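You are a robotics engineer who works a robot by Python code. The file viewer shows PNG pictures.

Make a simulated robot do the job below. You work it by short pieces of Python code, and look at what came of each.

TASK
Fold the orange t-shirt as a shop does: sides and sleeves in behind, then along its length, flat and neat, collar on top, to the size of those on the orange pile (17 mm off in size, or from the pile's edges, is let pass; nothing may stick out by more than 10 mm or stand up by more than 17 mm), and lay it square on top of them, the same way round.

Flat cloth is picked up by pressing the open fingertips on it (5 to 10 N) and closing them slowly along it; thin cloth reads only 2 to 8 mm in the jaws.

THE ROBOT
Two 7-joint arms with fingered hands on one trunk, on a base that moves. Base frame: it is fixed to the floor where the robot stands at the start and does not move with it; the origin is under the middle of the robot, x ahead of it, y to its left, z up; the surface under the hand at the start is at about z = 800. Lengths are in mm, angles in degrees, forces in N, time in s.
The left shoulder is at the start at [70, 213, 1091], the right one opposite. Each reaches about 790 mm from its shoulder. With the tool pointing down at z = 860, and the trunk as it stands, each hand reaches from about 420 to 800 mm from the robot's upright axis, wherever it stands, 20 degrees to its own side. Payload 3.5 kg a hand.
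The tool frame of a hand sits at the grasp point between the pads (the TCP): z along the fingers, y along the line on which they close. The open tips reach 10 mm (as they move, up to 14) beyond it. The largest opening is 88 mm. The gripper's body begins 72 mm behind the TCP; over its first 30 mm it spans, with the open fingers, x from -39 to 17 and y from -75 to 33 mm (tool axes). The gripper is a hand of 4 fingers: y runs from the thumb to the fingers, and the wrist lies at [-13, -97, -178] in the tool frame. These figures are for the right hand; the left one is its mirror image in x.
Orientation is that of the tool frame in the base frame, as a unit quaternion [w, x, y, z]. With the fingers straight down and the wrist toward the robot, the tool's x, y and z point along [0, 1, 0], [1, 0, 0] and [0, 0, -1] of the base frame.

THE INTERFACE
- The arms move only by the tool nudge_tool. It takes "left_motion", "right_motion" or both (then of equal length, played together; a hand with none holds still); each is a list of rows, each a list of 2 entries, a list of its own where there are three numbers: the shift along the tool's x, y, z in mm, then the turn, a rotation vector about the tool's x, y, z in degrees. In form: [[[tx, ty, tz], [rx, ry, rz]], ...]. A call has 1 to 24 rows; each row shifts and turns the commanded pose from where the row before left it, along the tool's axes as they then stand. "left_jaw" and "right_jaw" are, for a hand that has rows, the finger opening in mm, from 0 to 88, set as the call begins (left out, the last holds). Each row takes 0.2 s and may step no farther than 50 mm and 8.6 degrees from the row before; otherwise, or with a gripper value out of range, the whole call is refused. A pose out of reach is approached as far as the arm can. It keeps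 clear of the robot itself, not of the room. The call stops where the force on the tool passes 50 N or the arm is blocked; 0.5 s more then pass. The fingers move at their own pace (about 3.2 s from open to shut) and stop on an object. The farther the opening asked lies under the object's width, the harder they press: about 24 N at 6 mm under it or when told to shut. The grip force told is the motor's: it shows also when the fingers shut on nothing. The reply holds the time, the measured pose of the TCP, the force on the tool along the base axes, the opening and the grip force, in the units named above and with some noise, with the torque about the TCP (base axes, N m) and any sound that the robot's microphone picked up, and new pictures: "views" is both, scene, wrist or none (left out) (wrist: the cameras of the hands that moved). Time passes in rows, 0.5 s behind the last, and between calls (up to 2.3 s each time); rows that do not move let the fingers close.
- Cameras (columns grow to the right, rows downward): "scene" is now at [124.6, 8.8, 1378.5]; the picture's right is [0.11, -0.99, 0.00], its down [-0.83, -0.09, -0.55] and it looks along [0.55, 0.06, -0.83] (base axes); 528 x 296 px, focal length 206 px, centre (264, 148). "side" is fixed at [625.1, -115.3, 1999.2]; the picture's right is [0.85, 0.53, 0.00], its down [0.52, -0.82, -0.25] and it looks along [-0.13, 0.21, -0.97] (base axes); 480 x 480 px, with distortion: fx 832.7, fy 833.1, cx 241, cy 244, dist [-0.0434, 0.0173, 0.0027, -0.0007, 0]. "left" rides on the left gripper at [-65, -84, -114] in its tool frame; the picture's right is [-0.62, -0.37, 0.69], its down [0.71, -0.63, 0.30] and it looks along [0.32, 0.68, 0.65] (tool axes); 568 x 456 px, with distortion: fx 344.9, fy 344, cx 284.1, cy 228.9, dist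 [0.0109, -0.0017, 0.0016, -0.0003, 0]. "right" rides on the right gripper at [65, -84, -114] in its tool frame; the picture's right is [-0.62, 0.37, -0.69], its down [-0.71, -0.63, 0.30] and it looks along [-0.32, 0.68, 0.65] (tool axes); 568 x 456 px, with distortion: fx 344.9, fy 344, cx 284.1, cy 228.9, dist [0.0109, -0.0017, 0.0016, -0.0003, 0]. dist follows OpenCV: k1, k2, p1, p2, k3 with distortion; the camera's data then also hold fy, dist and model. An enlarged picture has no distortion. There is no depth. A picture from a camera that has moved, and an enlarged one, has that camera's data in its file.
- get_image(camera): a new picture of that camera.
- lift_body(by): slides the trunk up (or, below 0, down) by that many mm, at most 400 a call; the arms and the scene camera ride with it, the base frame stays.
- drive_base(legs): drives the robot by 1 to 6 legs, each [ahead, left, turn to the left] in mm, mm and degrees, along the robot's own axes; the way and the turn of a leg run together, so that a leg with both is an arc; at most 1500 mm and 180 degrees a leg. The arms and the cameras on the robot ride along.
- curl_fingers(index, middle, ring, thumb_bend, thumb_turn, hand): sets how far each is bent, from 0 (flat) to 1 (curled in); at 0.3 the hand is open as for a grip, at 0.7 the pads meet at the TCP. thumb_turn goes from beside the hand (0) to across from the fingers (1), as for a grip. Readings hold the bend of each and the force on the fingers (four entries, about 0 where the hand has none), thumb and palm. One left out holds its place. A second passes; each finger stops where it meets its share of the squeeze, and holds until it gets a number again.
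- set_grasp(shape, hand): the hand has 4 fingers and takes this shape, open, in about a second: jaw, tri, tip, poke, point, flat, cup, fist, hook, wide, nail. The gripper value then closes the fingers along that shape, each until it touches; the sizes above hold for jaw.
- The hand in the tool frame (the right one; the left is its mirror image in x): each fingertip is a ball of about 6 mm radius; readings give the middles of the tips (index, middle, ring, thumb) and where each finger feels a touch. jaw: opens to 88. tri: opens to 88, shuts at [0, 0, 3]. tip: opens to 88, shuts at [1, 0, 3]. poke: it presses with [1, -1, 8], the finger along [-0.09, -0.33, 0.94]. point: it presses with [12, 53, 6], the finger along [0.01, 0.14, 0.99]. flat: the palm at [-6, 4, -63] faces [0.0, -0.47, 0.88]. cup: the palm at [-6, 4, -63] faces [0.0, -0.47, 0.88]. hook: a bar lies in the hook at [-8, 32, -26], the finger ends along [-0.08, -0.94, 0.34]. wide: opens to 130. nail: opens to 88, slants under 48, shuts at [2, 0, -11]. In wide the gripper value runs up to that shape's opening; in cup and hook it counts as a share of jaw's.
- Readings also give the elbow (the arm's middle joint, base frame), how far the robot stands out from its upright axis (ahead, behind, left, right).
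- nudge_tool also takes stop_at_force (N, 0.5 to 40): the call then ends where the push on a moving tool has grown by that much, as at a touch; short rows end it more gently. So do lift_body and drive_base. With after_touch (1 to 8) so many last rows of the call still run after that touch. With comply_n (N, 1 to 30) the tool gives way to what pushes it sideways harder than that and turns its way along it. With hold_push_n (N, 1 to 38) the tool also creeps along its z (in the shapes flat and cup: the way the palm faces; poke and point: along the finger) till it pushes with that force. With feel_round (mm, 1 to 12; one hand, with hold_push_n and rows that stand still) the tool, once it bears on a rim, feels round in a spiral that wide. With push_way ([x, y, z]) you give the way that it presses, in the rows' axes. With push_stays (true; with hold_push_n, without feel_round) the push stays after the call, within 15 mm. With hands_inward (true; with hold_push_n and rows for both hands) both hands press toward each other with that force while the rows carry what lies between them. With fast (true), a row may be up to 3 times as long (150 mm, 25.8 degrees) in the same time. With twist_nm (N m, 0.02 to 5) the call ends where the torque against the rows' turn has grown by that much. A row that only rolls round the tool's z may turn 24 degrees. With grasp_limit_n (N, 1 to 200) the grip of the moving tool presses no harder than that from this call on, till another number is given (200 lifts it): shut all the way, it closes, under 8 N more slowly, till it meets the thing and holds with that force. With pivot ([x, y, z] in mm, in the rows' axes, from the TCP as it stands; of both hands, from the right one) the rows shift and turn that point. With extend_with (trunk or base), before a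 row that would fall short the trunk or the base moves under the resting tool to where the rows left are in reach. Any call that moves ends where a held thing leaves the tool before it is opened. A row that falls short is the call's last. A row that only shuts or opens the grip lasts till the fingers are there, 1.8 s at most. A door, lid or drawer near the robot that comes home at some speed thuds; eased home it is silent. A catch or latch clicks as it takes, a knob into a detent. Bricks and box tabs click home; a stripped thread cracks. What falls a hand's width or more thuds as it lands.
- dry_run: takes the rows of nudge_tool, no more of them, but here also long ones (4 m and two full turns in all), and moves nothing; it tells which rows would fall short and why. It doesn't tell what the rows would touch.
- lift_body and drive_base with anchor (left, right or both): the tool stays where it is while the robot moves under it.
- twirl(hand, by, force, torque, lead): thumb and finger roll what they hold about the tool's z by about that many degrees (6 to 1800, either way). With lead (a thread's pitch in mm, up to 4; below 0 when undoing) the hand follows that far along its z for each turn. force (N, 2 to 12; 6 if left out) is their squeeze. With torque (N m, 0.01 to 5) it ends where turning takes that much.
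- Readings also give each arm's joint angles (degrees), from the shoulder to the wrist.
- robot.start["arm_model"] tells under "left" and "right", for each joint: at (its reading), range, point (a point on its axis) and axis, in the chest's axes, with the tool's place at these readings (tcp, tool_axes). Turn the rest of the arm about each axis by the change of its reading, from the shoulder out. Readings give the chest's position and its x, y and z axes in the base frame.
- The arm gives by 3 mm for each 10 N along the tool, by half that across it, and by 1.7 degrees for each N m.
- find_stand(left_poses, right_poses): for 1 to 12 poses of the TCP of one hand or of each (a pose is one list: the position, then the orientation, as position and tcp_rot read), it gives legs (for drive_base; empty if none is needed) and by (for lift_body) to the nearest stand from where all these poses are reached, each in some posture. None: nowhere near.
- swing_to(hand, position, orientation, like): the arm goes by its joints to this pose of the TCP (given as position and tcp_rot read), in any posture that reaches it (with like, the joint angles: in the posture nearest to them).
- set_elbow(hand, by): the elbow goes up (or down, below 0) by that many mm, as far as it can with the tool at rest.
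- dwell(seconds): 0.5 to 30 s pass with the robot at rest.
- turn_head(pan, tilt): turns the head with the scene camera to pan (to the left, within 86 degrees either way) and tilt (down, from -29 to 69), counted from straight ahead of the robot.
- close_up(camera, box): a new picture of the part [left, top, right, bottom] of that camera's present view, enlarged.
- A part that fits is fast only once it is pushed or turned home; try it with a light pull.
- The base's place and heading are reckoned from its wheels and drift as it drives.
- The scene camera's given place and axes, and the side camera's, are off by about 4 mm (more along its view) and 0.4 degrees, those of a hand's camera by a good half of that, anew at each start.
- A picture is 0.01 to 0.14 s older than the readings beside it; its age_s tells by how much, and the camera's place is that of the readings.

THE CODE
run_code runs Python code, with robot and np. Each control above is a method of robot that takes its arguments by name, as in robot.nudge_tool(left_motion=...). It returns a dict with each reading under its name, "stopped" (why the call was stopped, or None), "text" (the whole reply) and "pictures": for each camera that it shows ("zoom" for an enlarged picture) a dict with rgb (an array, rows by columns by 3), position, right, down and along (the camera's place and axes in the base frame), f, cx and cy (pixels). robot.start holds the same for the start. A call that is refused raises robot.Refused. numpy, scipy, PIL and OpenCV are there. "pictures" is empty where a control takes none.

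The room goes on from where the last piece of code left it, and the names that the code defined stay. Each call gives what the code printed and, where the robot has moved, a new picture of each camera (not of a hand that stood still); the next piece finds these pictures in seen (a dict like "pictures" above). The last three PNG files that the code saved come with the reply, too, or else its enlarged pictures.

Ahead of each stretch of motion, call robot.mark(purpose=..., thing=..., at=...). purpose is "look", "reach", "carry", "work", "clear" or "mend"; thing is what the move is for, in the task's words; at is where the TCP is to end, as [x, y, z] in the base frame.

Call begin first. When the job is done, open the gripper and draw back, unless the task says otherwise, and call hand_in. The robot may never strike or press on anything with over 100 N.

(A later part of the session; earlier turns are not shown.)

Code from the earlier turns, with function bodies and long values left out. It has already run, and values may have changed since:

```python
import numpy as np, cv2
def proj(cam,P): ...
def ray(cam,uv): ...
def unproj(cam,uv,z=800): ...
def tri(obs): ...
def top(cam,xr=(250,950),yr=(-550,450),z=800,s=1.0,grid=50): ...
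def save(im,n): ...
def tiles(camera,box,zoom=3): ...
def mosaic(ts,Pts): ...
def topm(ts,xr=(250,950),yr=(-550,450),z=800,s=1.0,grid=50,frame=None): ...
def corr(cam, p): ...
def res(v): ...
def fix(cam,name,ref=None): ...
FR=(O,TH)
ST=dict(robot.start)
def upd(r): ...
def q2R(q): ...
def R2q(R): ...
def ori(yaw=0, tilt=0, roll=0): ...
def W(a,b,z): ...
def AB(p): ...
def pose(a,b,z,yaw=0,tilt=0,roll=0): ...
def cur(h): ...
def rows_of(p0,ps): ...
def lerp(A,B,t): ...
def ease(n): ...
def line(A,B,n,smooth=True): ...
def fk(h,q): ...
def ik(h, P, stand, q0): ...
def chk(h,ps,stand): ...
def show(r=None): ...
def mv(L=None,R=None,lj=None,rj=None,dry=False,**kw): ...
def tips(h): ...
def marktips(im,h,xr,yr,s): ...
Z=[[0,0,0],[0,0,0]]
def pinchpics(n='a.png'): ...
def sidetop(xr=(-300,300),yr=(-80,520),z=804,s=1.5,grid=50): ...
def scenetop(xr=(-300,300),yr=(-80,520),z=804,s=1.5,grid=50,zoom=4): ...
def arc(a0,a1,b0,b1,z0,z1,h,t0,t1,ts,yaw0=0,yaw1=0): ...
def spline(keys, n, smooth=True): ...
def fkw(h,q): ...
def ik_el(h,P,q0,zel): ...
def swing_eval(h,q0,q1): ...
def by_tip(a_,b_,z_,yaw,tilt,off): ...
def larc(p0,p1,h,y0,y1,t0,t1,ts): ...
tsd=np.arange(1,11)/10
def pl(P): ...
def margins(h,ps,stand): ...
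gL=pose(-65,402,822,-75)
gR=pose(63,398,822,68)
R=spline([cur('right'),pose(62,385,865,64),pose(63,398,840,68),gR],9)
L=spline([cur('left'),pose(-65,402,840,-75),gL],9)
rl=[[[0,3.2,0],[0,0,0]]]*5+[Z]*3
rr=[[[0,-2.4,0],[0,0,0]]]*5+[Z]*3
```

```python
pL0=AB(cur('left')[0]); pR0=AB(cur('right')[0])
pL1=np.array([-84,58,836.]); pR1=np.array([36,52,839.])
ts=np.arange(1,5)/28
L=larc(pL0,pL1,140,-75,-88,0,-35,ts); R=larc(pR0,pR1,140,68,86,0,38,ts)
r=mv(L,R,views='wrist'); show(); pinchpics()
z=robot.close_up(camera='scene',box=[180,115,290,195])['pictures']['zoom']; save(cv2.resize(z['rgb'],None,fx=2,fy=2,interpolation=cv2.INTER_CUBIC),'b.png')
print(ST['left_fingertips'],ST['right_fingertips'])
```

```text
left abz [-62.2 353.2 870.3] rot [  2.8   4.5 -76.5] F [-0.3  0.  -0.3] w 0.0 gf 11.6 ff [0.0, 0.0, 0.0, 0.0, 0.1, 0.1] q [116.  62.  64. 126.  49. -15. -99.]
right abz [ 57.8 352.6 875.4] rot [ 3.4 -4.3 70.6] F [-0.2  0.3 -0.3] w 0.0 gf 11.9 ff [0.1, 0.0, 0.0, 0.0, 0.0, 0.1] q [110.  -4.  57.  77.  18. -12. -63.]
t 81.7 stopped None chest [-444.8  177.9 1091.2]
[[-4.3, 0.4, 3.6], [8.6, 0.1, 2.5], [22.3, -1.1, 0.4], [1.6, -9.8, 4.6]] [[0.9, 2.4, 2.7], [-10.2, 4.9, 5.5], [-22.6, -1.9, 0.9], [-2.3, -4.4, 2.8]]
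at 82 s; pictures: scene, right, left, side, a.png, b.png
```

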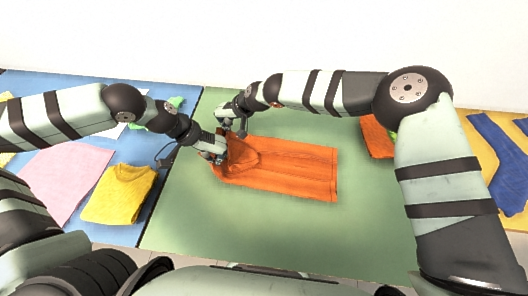

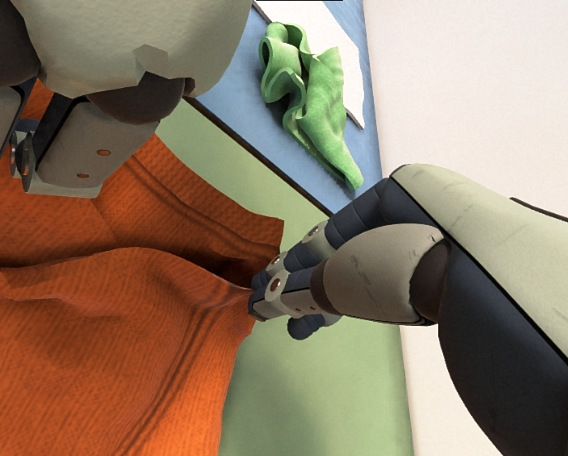

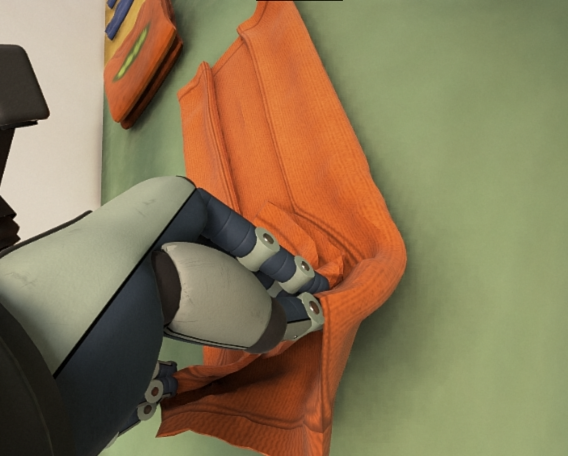

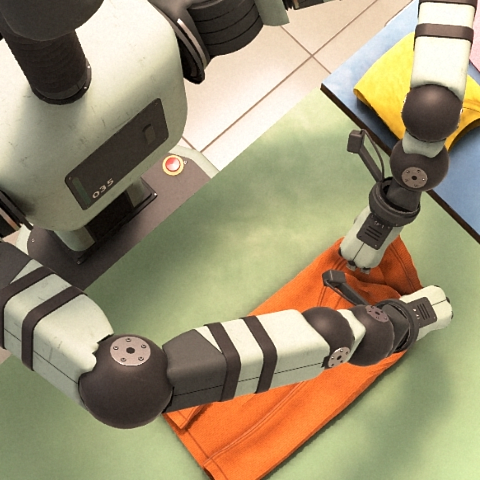

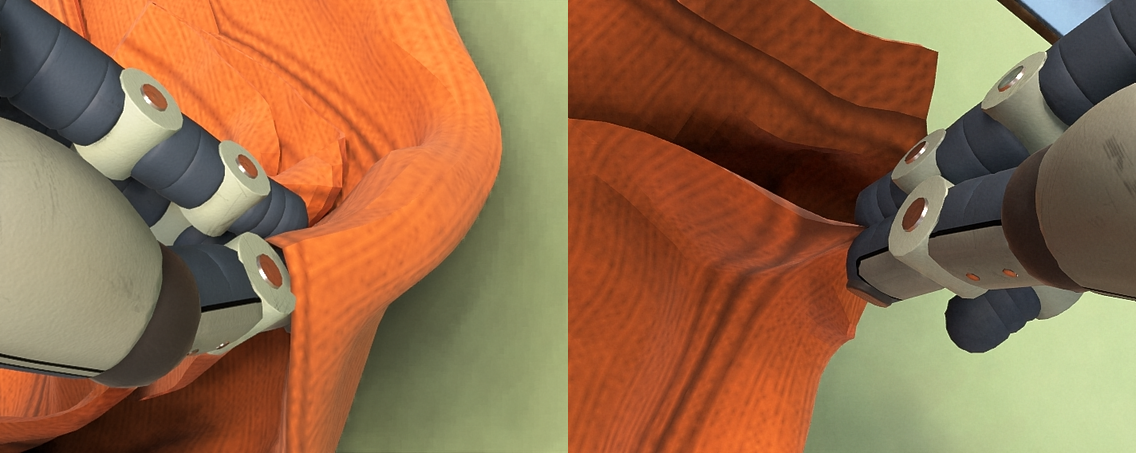

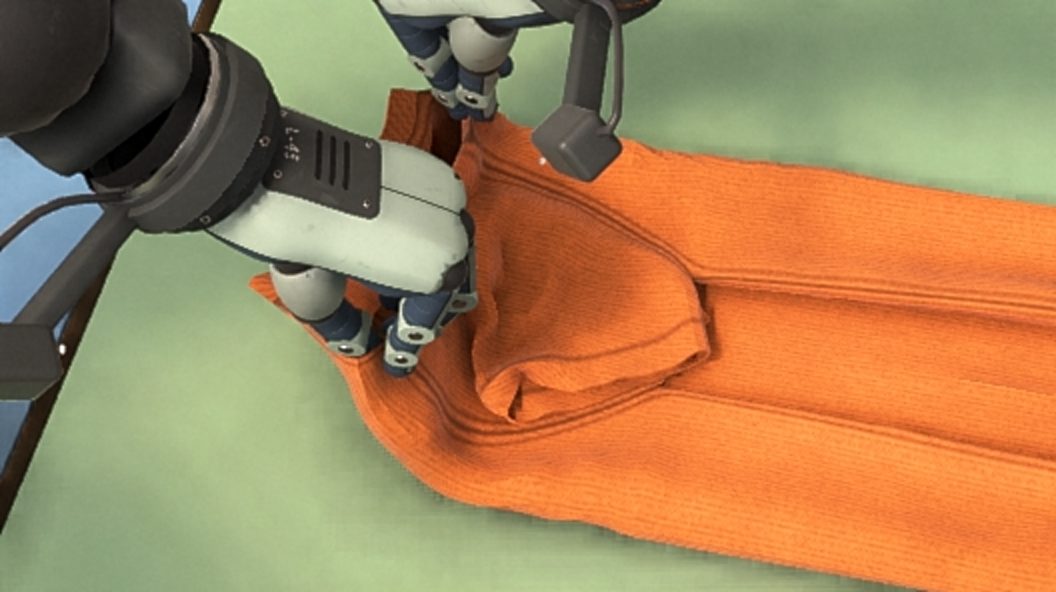

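```python
def spread(Ps,ts,s):
    return [(p+(W(1,0,0)-W(0,0,0))*s*min(1,np.sin(np.pi*t)**2*1.3),R_) for (p,R_),t in zip(Ps,ts)]
ts=np.arange(5,17)/28
L=spread(larc(pL0,pL1,140,-75,-88,0,-35,ts),ts,-8); R=spread(larc(pR0,pR1,140,68,86,0,38,ts),ts,8)
d=mv(L,R,dry=True); print(d['text'].split('\n')[0])
r=mv(L,R,views='wrist'); show(); pinchpics()
z=robot.close_up(camera='scene',box=[210,100,350,210])['pictures']['zoom']; save(cv2.resize(z['rgb'],None,fx=2,fy=2,interpolation=cv2.INTER_CUBIC),'b.png')
z=robot.close_up(camera='side',box=[160,230,410,480])['pictures']['zoom']; save(cv2.resize(z['rgb'],None,fx=1.6,fy=1.6,interpolation=cv2.INTER_CUBIC),'c.png')
print(ST['left_fingertips'],ST['right_fingertips'])
```

```text
every row is in reach
left abz [-82.9 190.7 959.7] rot [ 14.7  16.4 -81.6] F [ 0.2  0.1 -0.6] w 0.0 gf 12.0 ff [0.1, 0.0, 0.1, 0.0, 0.0, 0.0] q [126.  20.  78. 116.  58. -25. -69.]
right abz [ 53.3 189.2 965.3] rot [ 15.  -18.1  76.9] F [-0.3  0.7 -0.2] w 0.0 gf 12.4 ff [0.1, 0.0, 0.0, 0.0, 0.0, 0.0] q [118.  34.  55. 103.   5. -20. -80.]
t 85.3 stopped None chest [-444.7  175.8 1091.7]
[[-4.3, 0.4, 3.6], [8.6, 0.1, 2.5], [22.3, -1.1, 0.4], [1.2, -9.6, 2.9]] [[1.8, 0.8, 2.8], [-10.4, 2.7, 5.3], [-22.6, -1.9, 0.9], [-3.4, -5.2, 3.9]]
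at 85 s; pictures: scene, right, left, side, a.png, b.png, c.png
```

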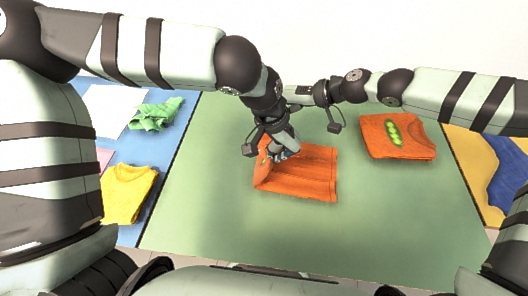

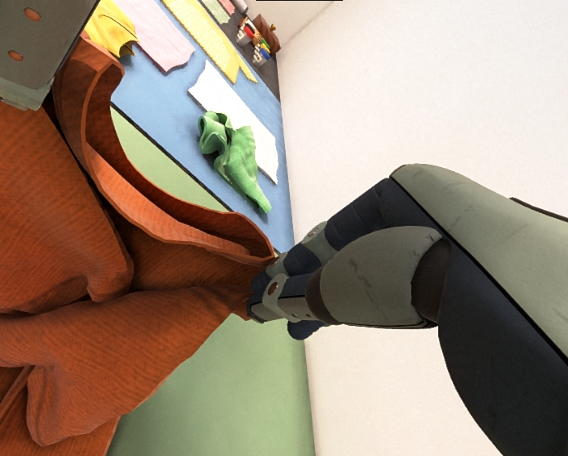

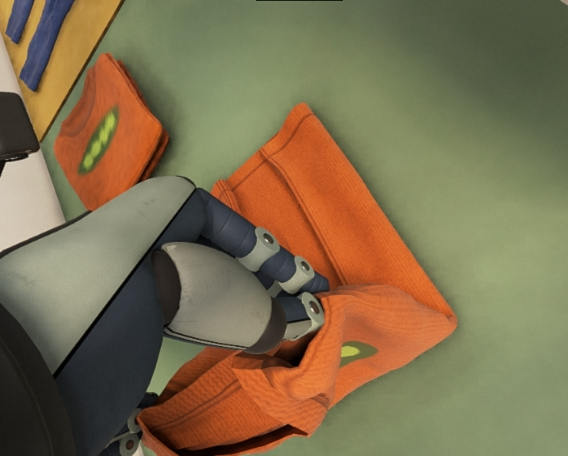

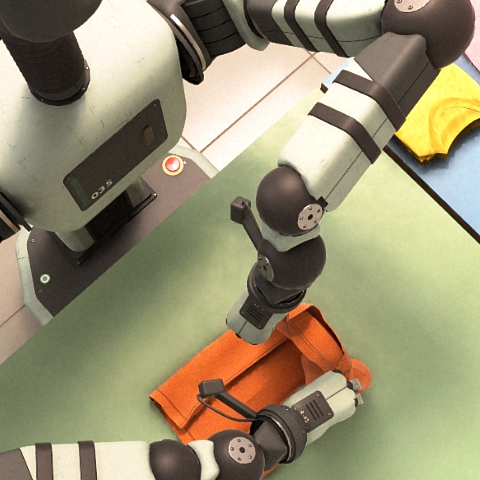

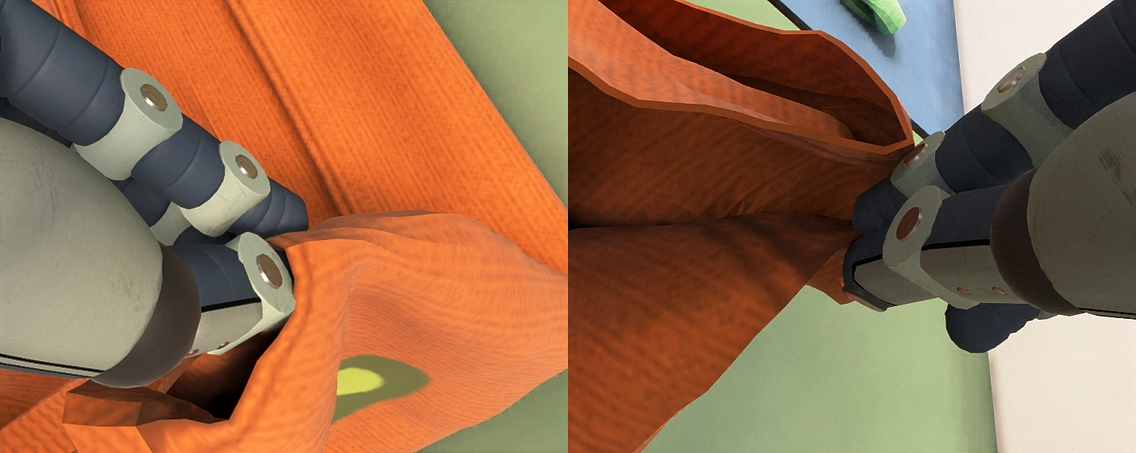

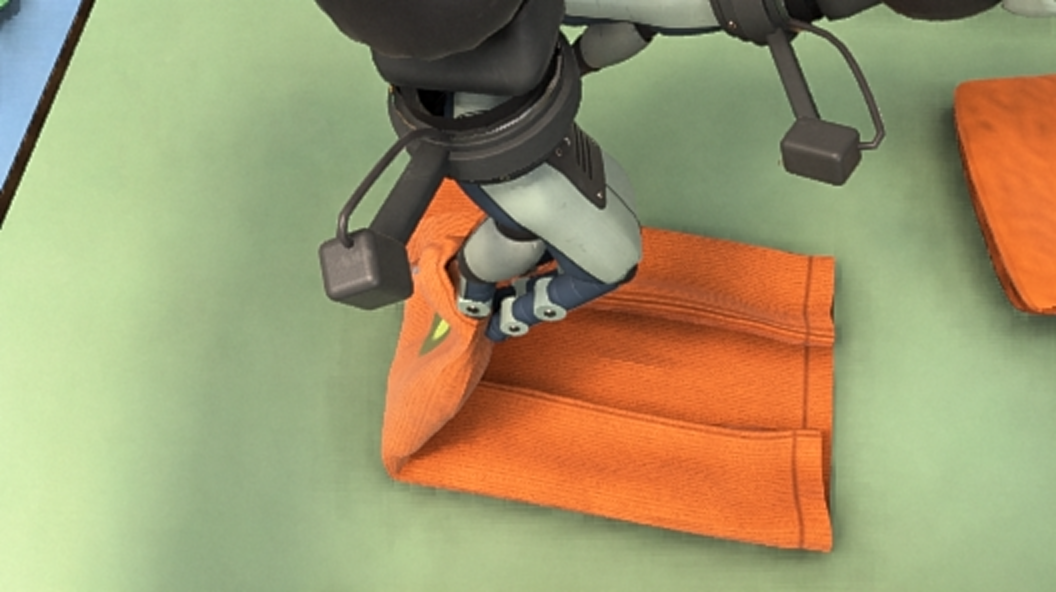

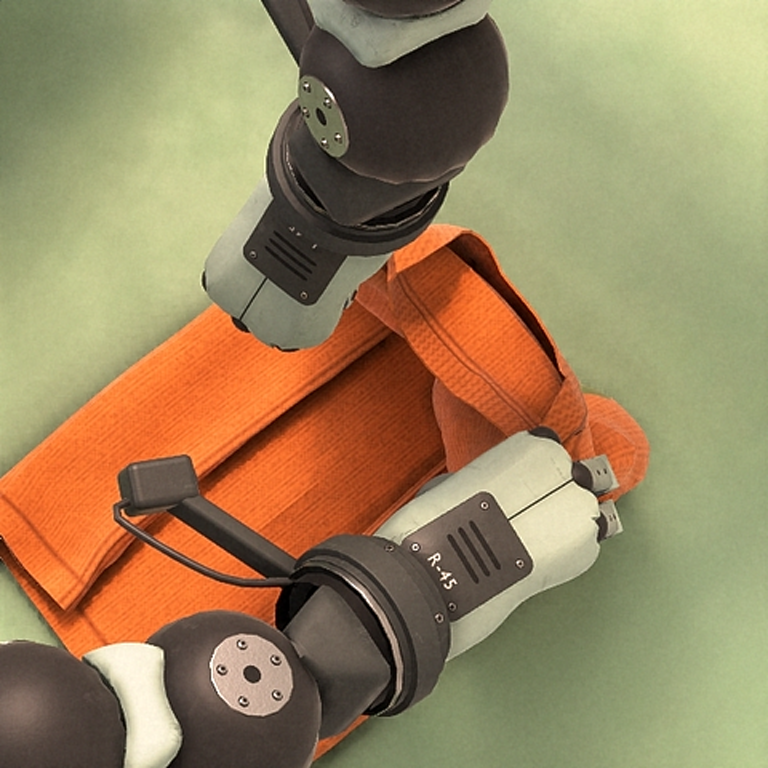

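```python
ts=np.arange(17,27)/28
L=spread(larc(pL0,pL1,140,-75,-88,0,-35,ts),ts,-8); R=spread(larc(pR0,pR1,140,68,86,0,38,ts),ts,8)
d=mv(L,R,dry=True); print(d['text'].split('\n')[0])
r=mv(L,R,views='wrist'); show(); pinchpics()
save(sidetop(xr=(-160,130),yr=(-60,280),z=815,s=3,grid=20),'b.png'); save(scenetop(xr=(-160,130),yr=(-60,280),z=815,s=3,grid=20,zoom=5),'c.png')
print(ST['left_fingertips'],ST['right_fingertips'])
```

```text
every row is in reach
left abz [-83.1  72.5 865.3] rot [ 24.5  25.8 -84.9] F [ 0.2  0.3 -0.3] w 0.0 gf 11.7 ff [0.0, 0.1, 0.0, 0.0, 0.0, 0.1] q [117. -16.  69.  86.  58. -26. -71.]
right abz [ 39.   67.  868.1] rot [ 25.7 -28.6  82.3] F [-0.4  1.4 -0.3] w 0.0 gf 12.8 ff [0.0, 0.1, 0.0, 0.1, 0.1, 0.0] q [ 101.   52.   47.   96.  -14.  -41. -102.]
t 88.7 stopped None chest [-444.5  174.  1091.4]
[[-4.2, -0.2, 2.4], [8.6, 0.1, 2.5], [22.3, -1.1, 0.4], [1.2, -9.6, 2.9]] [[1.8, 0.8, 2.8], [-10.5, 2.6, 5.3], [-22.6, -1.9, 0.9], [-3.4, -5.2, 3.9]]
at 89 s; pictures: scene, right, left, side, a.png, b.png, c.png
```

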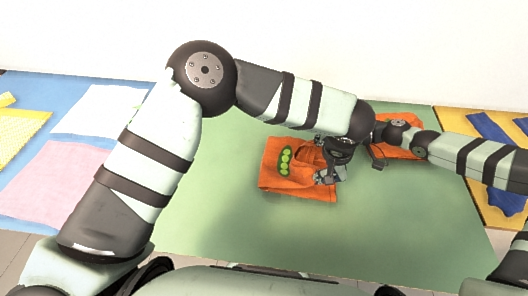

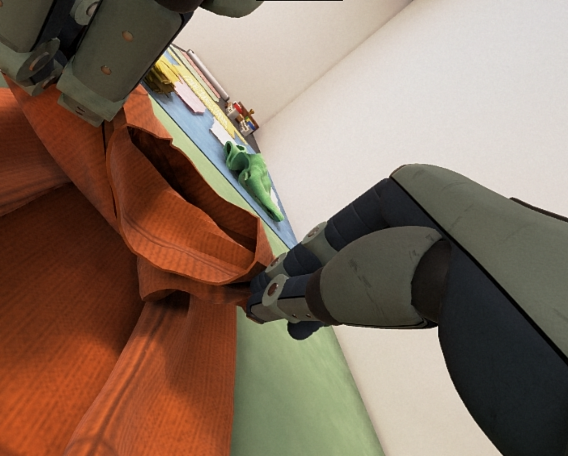

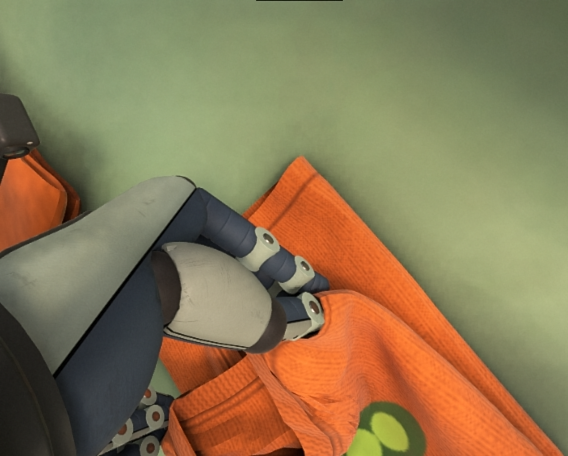

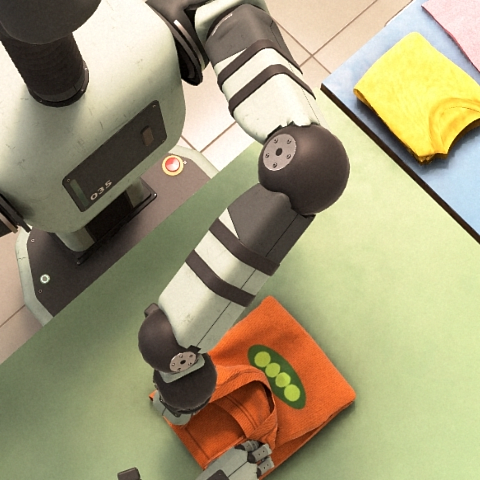

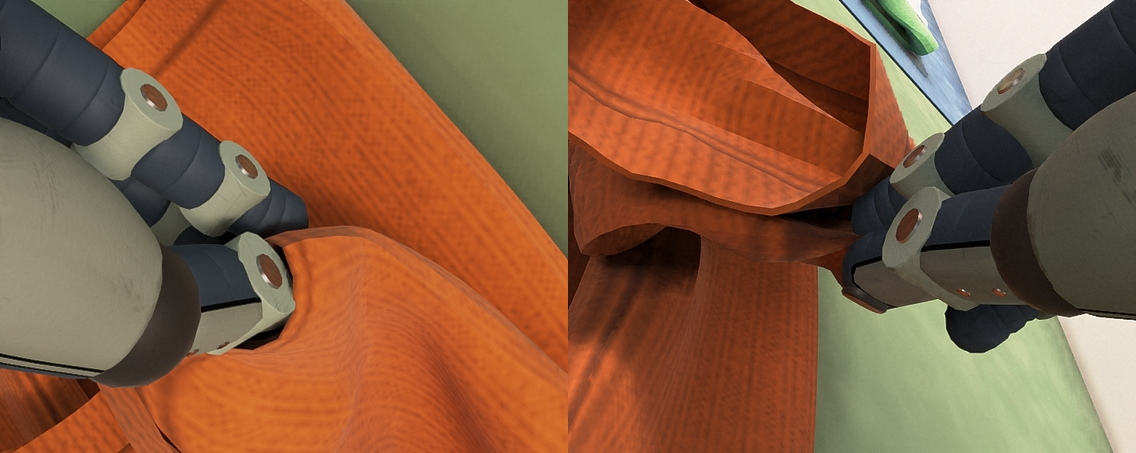

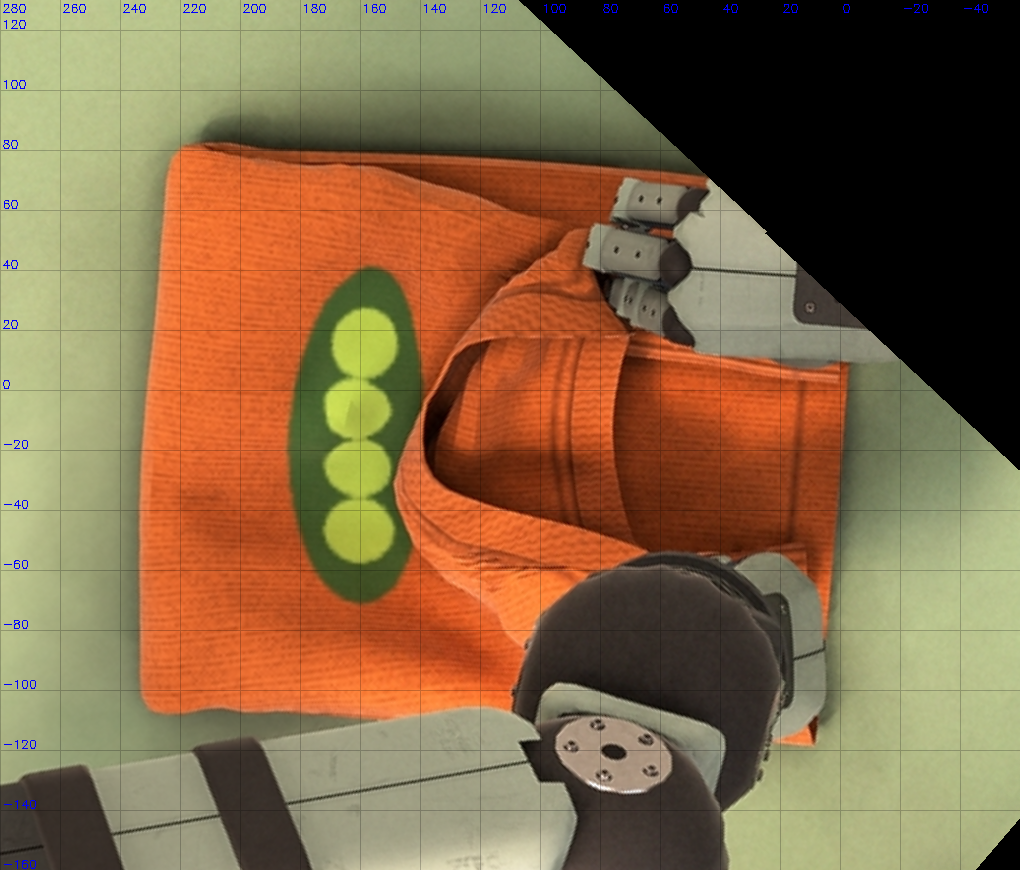

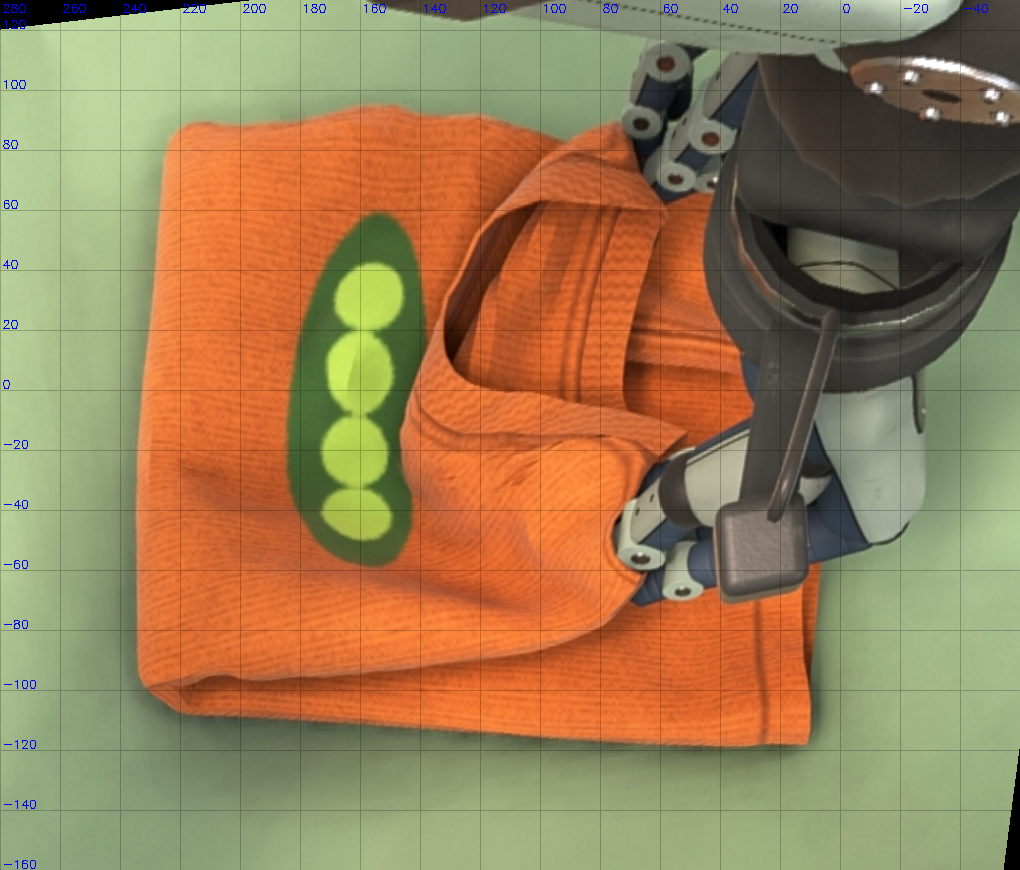

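```python
L=spline([cur('left'),pose(-85,56,850,-87,-29),pose(-87,46,836,-88,-26)],6); R=spline([cur('right'),pose(42,50,853,85,35),pose(44,39,839,86,35)],6)
d=mv(L,R,dry=True); print(d['text'].split('\n')[0])
if 'fall short' not in d['text']:
    r=mv(L,R,views='wrist'); show(); pinchpics()
    save(sidetop(xr=(-160,130),yr=(-60,280),z=815,s=3,grid=20),'b.png'); save(scenetop(xr=(-160,130),yr=(-60,280),z=815,s=3,grid=20,zoom=5),'c.png')
```

```text
every row is in reach
left abz [-86.6  47.1 836. ] rot [ 20.   20.8 -85.9] F [ 0.1 -0.2  0.1] w 0.0 gf 12.3 ff [0.1, 0.1, 0.0, 0.1, 0.0, 0.1] q [112. -16.  68.  87.  52. -19. -70.]
right abz [ 44.1  39.2 839.2] rot [ 26.4 -28.2  82.8] F [-0.3  1.3  0.1] w 0.0 gf 11.8 ff [0.0, 0.1, 0.0, 0.1, 0.0, 0.0] q [  96.   52.   47.   89.  -17.  -47. -103.]
t 91.1 stopped None chest [-444.5  173.8 1091.4]
at 94 s; pictures: scene, right, left, side, a.png, b.png, c.png
```

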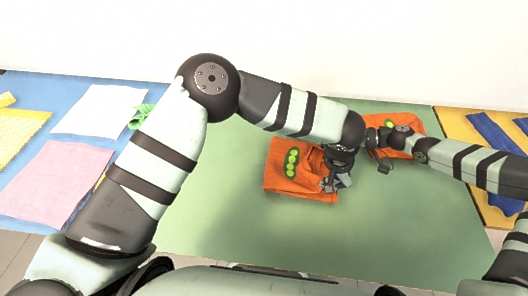

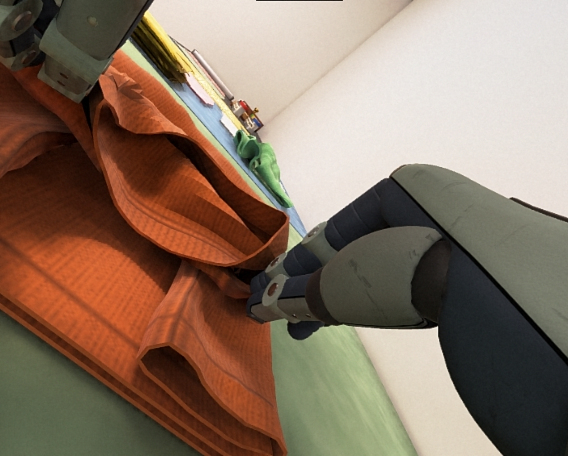

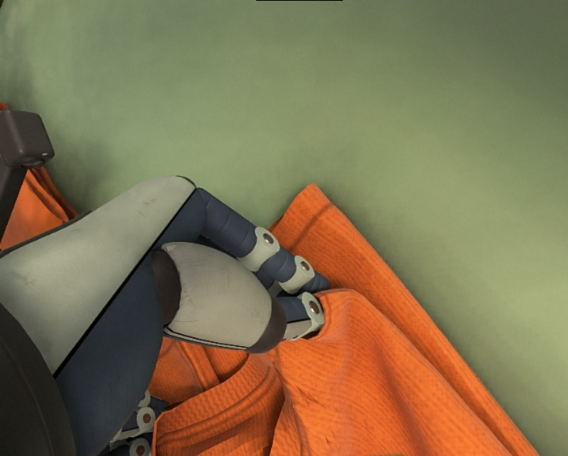

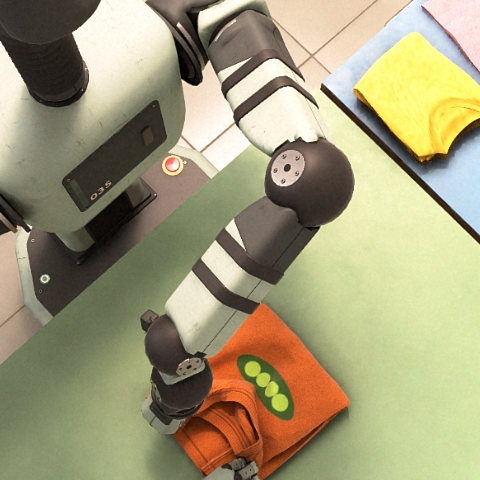

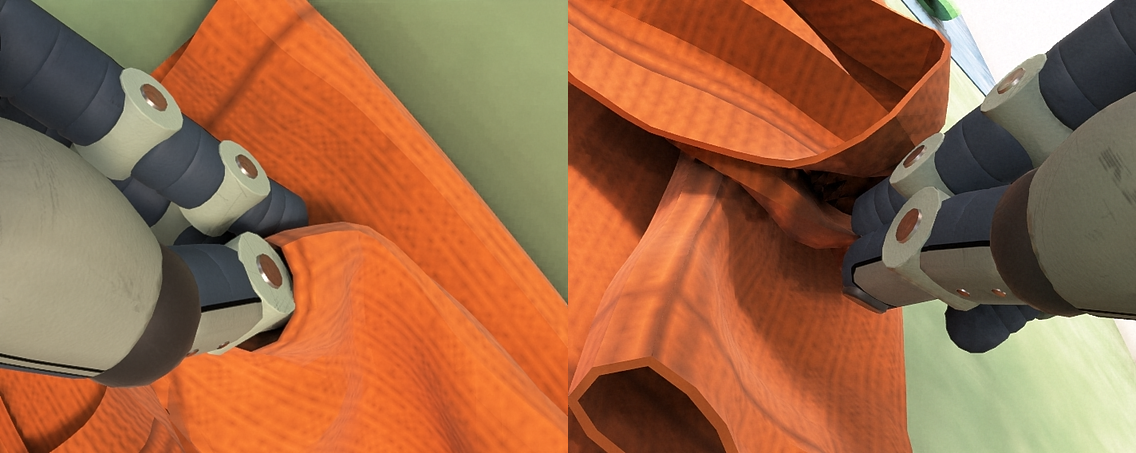

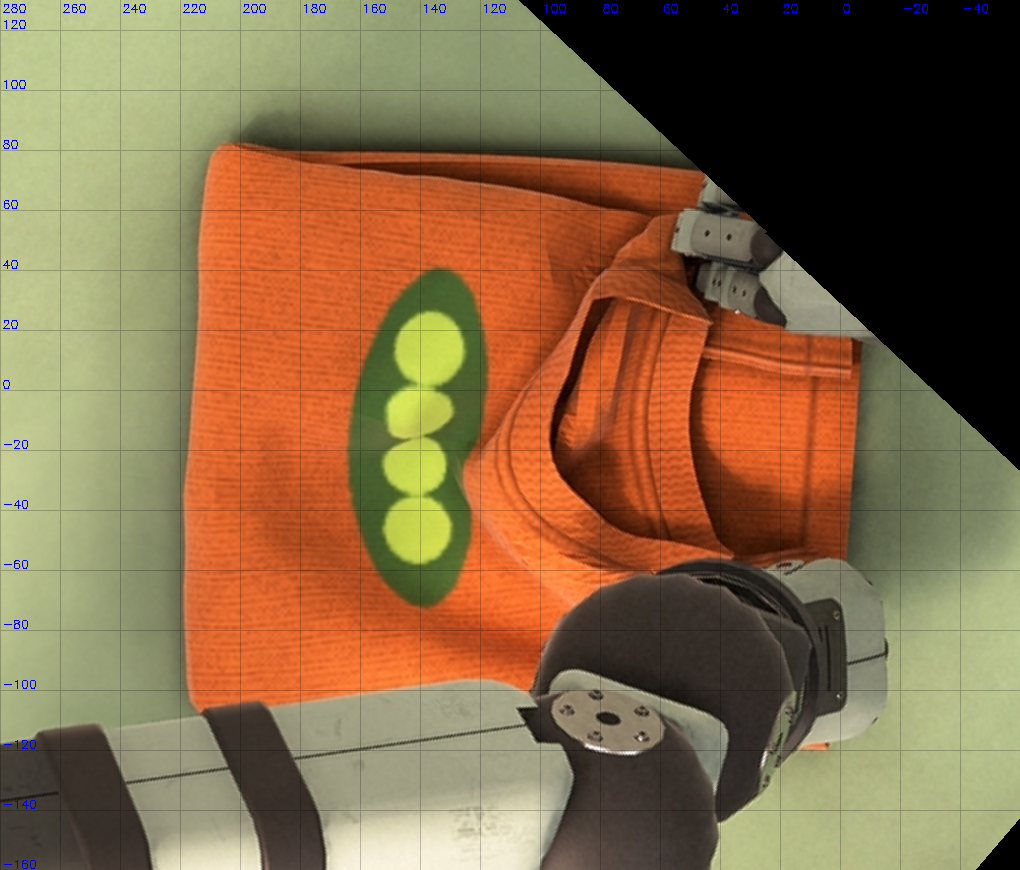

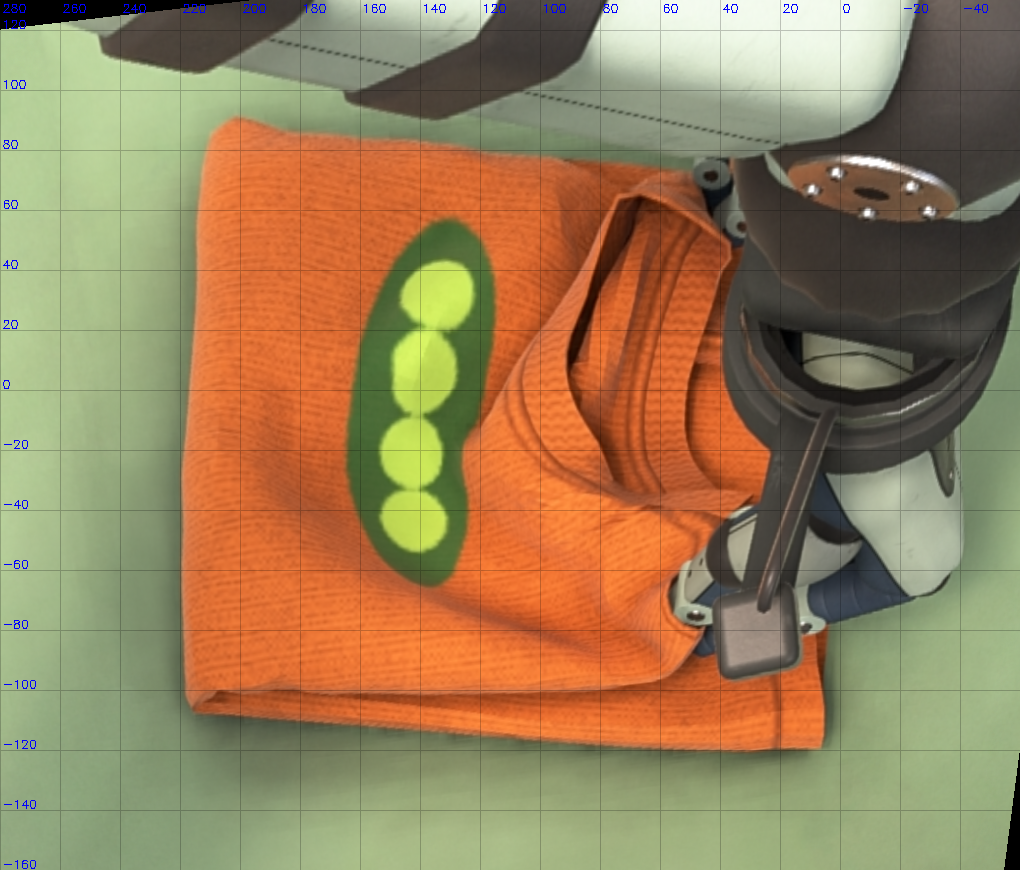

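```python
L=line(cur('left'),pose(-98,46,832,-88,-26),3); R=line(cur('right'),pose(45,31,837,86,35),3)
r=mv(L,R); show()
robot.mark(purpose='clear',thing='orange t-shirt: let go of the shoulders',at=W(-98,-20,860).tolist())
cl,cr=cur('left'),cur('right')
L=[cl]*3+line(cl,pose(-98,42,833,-88,-26),2); R=[cr]*3+line(cr,pose(45,27,838,86,35),2)
r=mv(L,R,lj=22,rj=22,views='wrist'); show(); pinchpics()
save(sidetop(xr=(-160,130),yr=(-60,280),z=815,s=3,grid=20),'b.png'); save(scenetop(xr=(-160,130),yr=(-60,280),z=815,s=3,grid=20,zoom=5),'c.png')
```

```text
left abz [-98.1  46.1 832.2] rot [ 20.2  20.9 -86.5] F [ 0.2 -0.5 -0.1] w 0.0 gf 11.8 ff [0.0, 0.0, 0.1, 0.0, 0.0, 0.1] q [112. -16.  69.  89.  52. -18. -69.]
right abz [ 45.   30.7 836.2] rot [ 25.9 -28.2  83.4] F [-0.2  1.4  0.1] w 0.0 gf 12.0 ff [0.0, 0.1, 0.1, 0.0, 0.1, 0.0] q [  96.   52.   46.   88.  -17.  -49. -104.]
t 97.4 stopped None chest [-444.6  173.8 1091.4]
left abz [-97.7  41.6 832.5] rot [ 19.9  20.6 -86.5] F [-0.1 -0.2 -0.1] w 23.1 gf 0.0 ff [0.0, 0.1, 0.0, 0.0, 0.0, 0.1] q [112. -16.  69.  88.  52. -18. -69.]
right abz [ 44.4  26.9 838.6] rot [ 26.3 -27.8  83.3] F [-0.3  1.1  0. ] w 22.7 gf 0.0 ff [0.0, 0.0, 0.0, 0.0, 0.0, 0.0] q [  96.   52.   46.   88.  -17.  -49. -103.]
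t 99.6 stopped None chest [-444.6  173.6 1091.4]
at 100 s; pictures: scene, right, left, side, a.png, b.png, c.png
```

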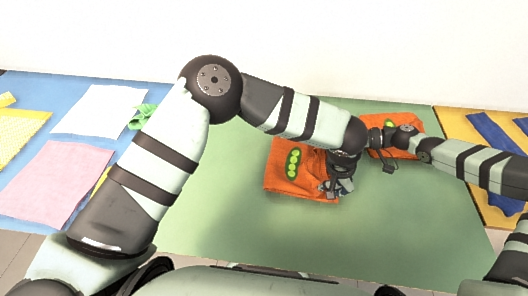

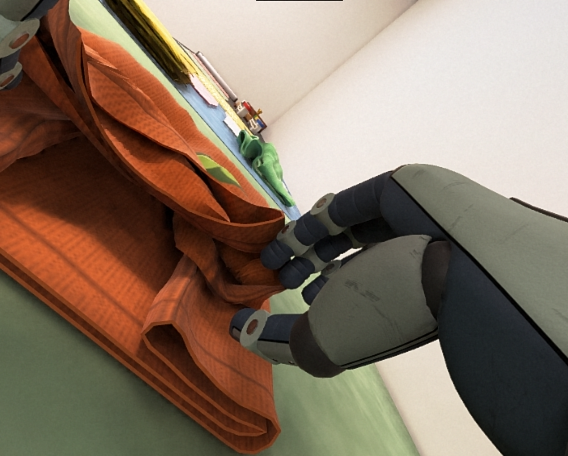

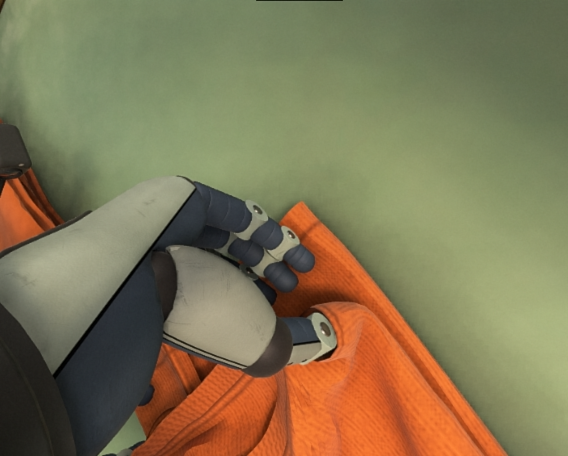

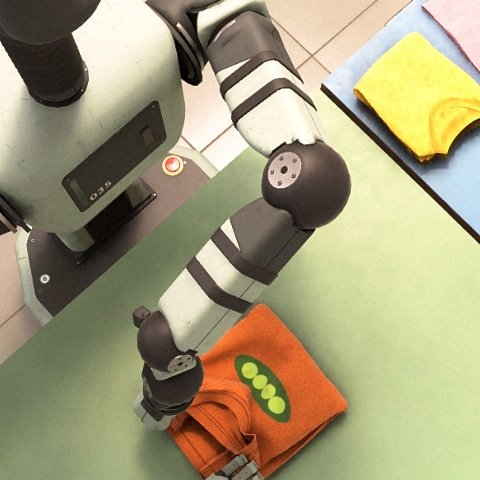

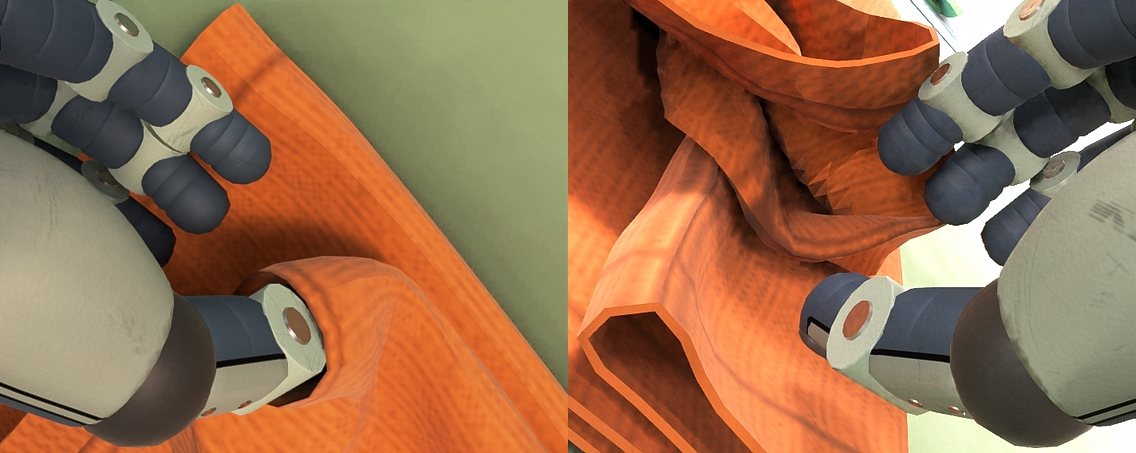

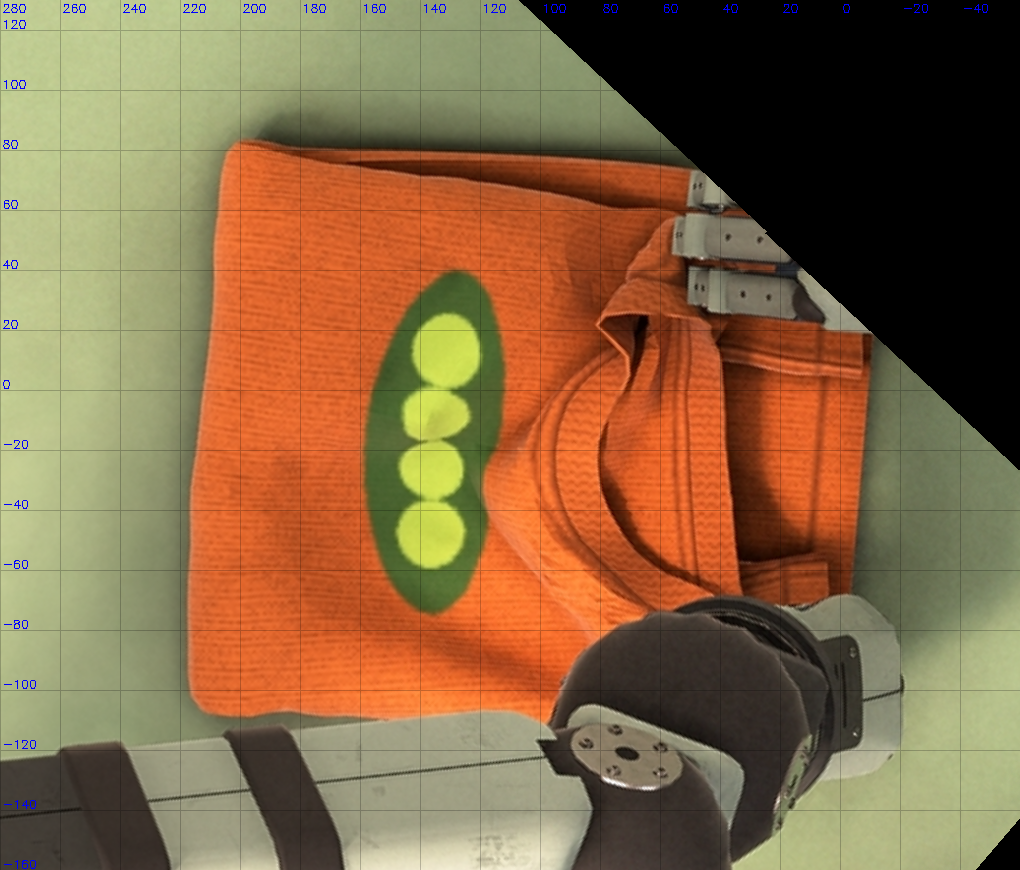

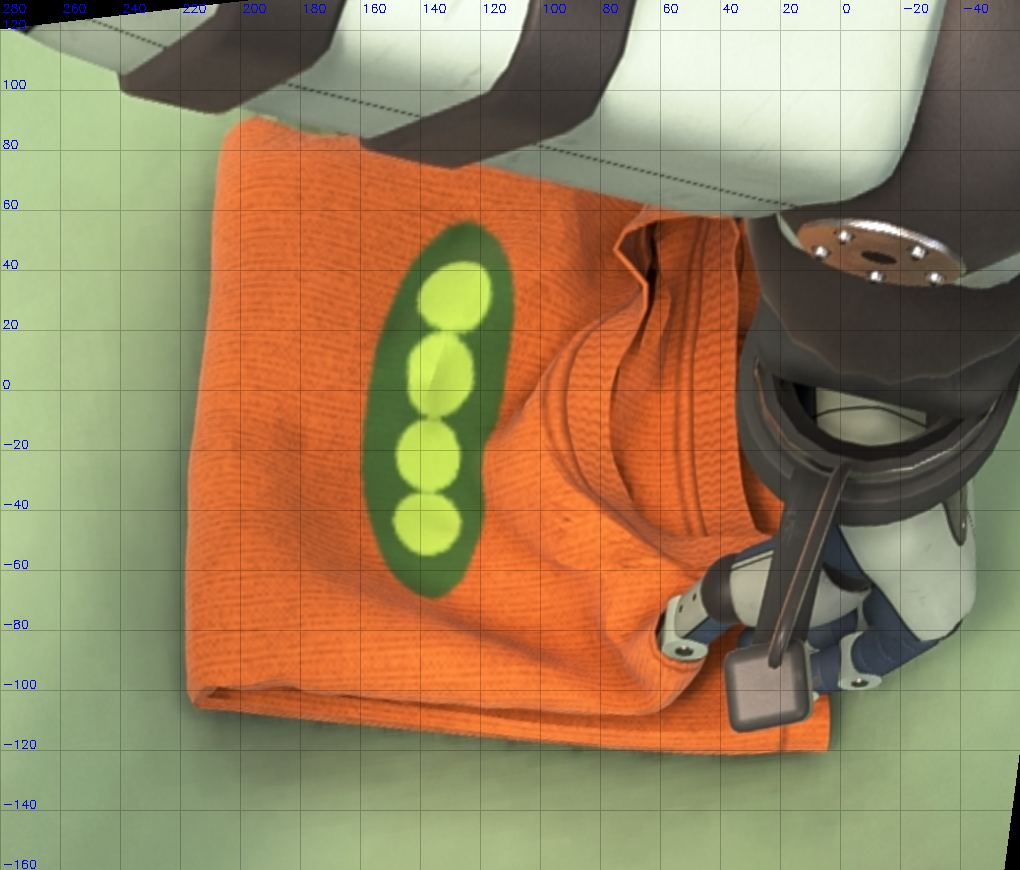

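```python
L=spline([cur('left'),pose(-103,18,838,-88,-21),pose(-106,-5,860,-85,-13),pose(-106,-5,915,-75,-3)],14)
R=spline([cur('right'),pose(49,0,840,86,30),pose(52,-30,860,82,20),pose(52,-45,915,70,6)],14)
d=mv(L,R,dry=True); print(d['text'].split('\n')[0])
if 'fall short' not in d['text']:
    r=mv(L,R,views='wrist'); show()
    save(sidetop(xr=(-160,130),yr=(-60,280),z=820,s=3,grid=20),'b.png'); save(scenetop(xr=(-160,130),yr=(-60,280),z=820,s=3,grid=20,zoom=5),'c.png')
```

```text
every row is in reach
left abz [-106.    -4.4  915.2] rot [  1.9   2.4 -75. ] F [-0.3 -0.1 -0.1] w 23.1 gf 0.1 ff [0.0, 0.0, 0.0, 0.0, 0.1, 0.0] q [114.  -4.  81. 104.  46.  -0. -52.]
right abz [ 51.9 -44.9 914.5] rot [ 3.6 -5.5 69.5] F [-0.1  0.3  0. ] w 22.7 gf 0.0 ff [0.1, 0.1, 0.0, 0.0, 0.0, 0.1] q [135.  52.  30. 102.  17. -34. -96.]
t 103.0 stopped None chest [-444.9  174.3 1090.9]
at 103 s; pictures: scene, right, left, side, b.png, c.png
```

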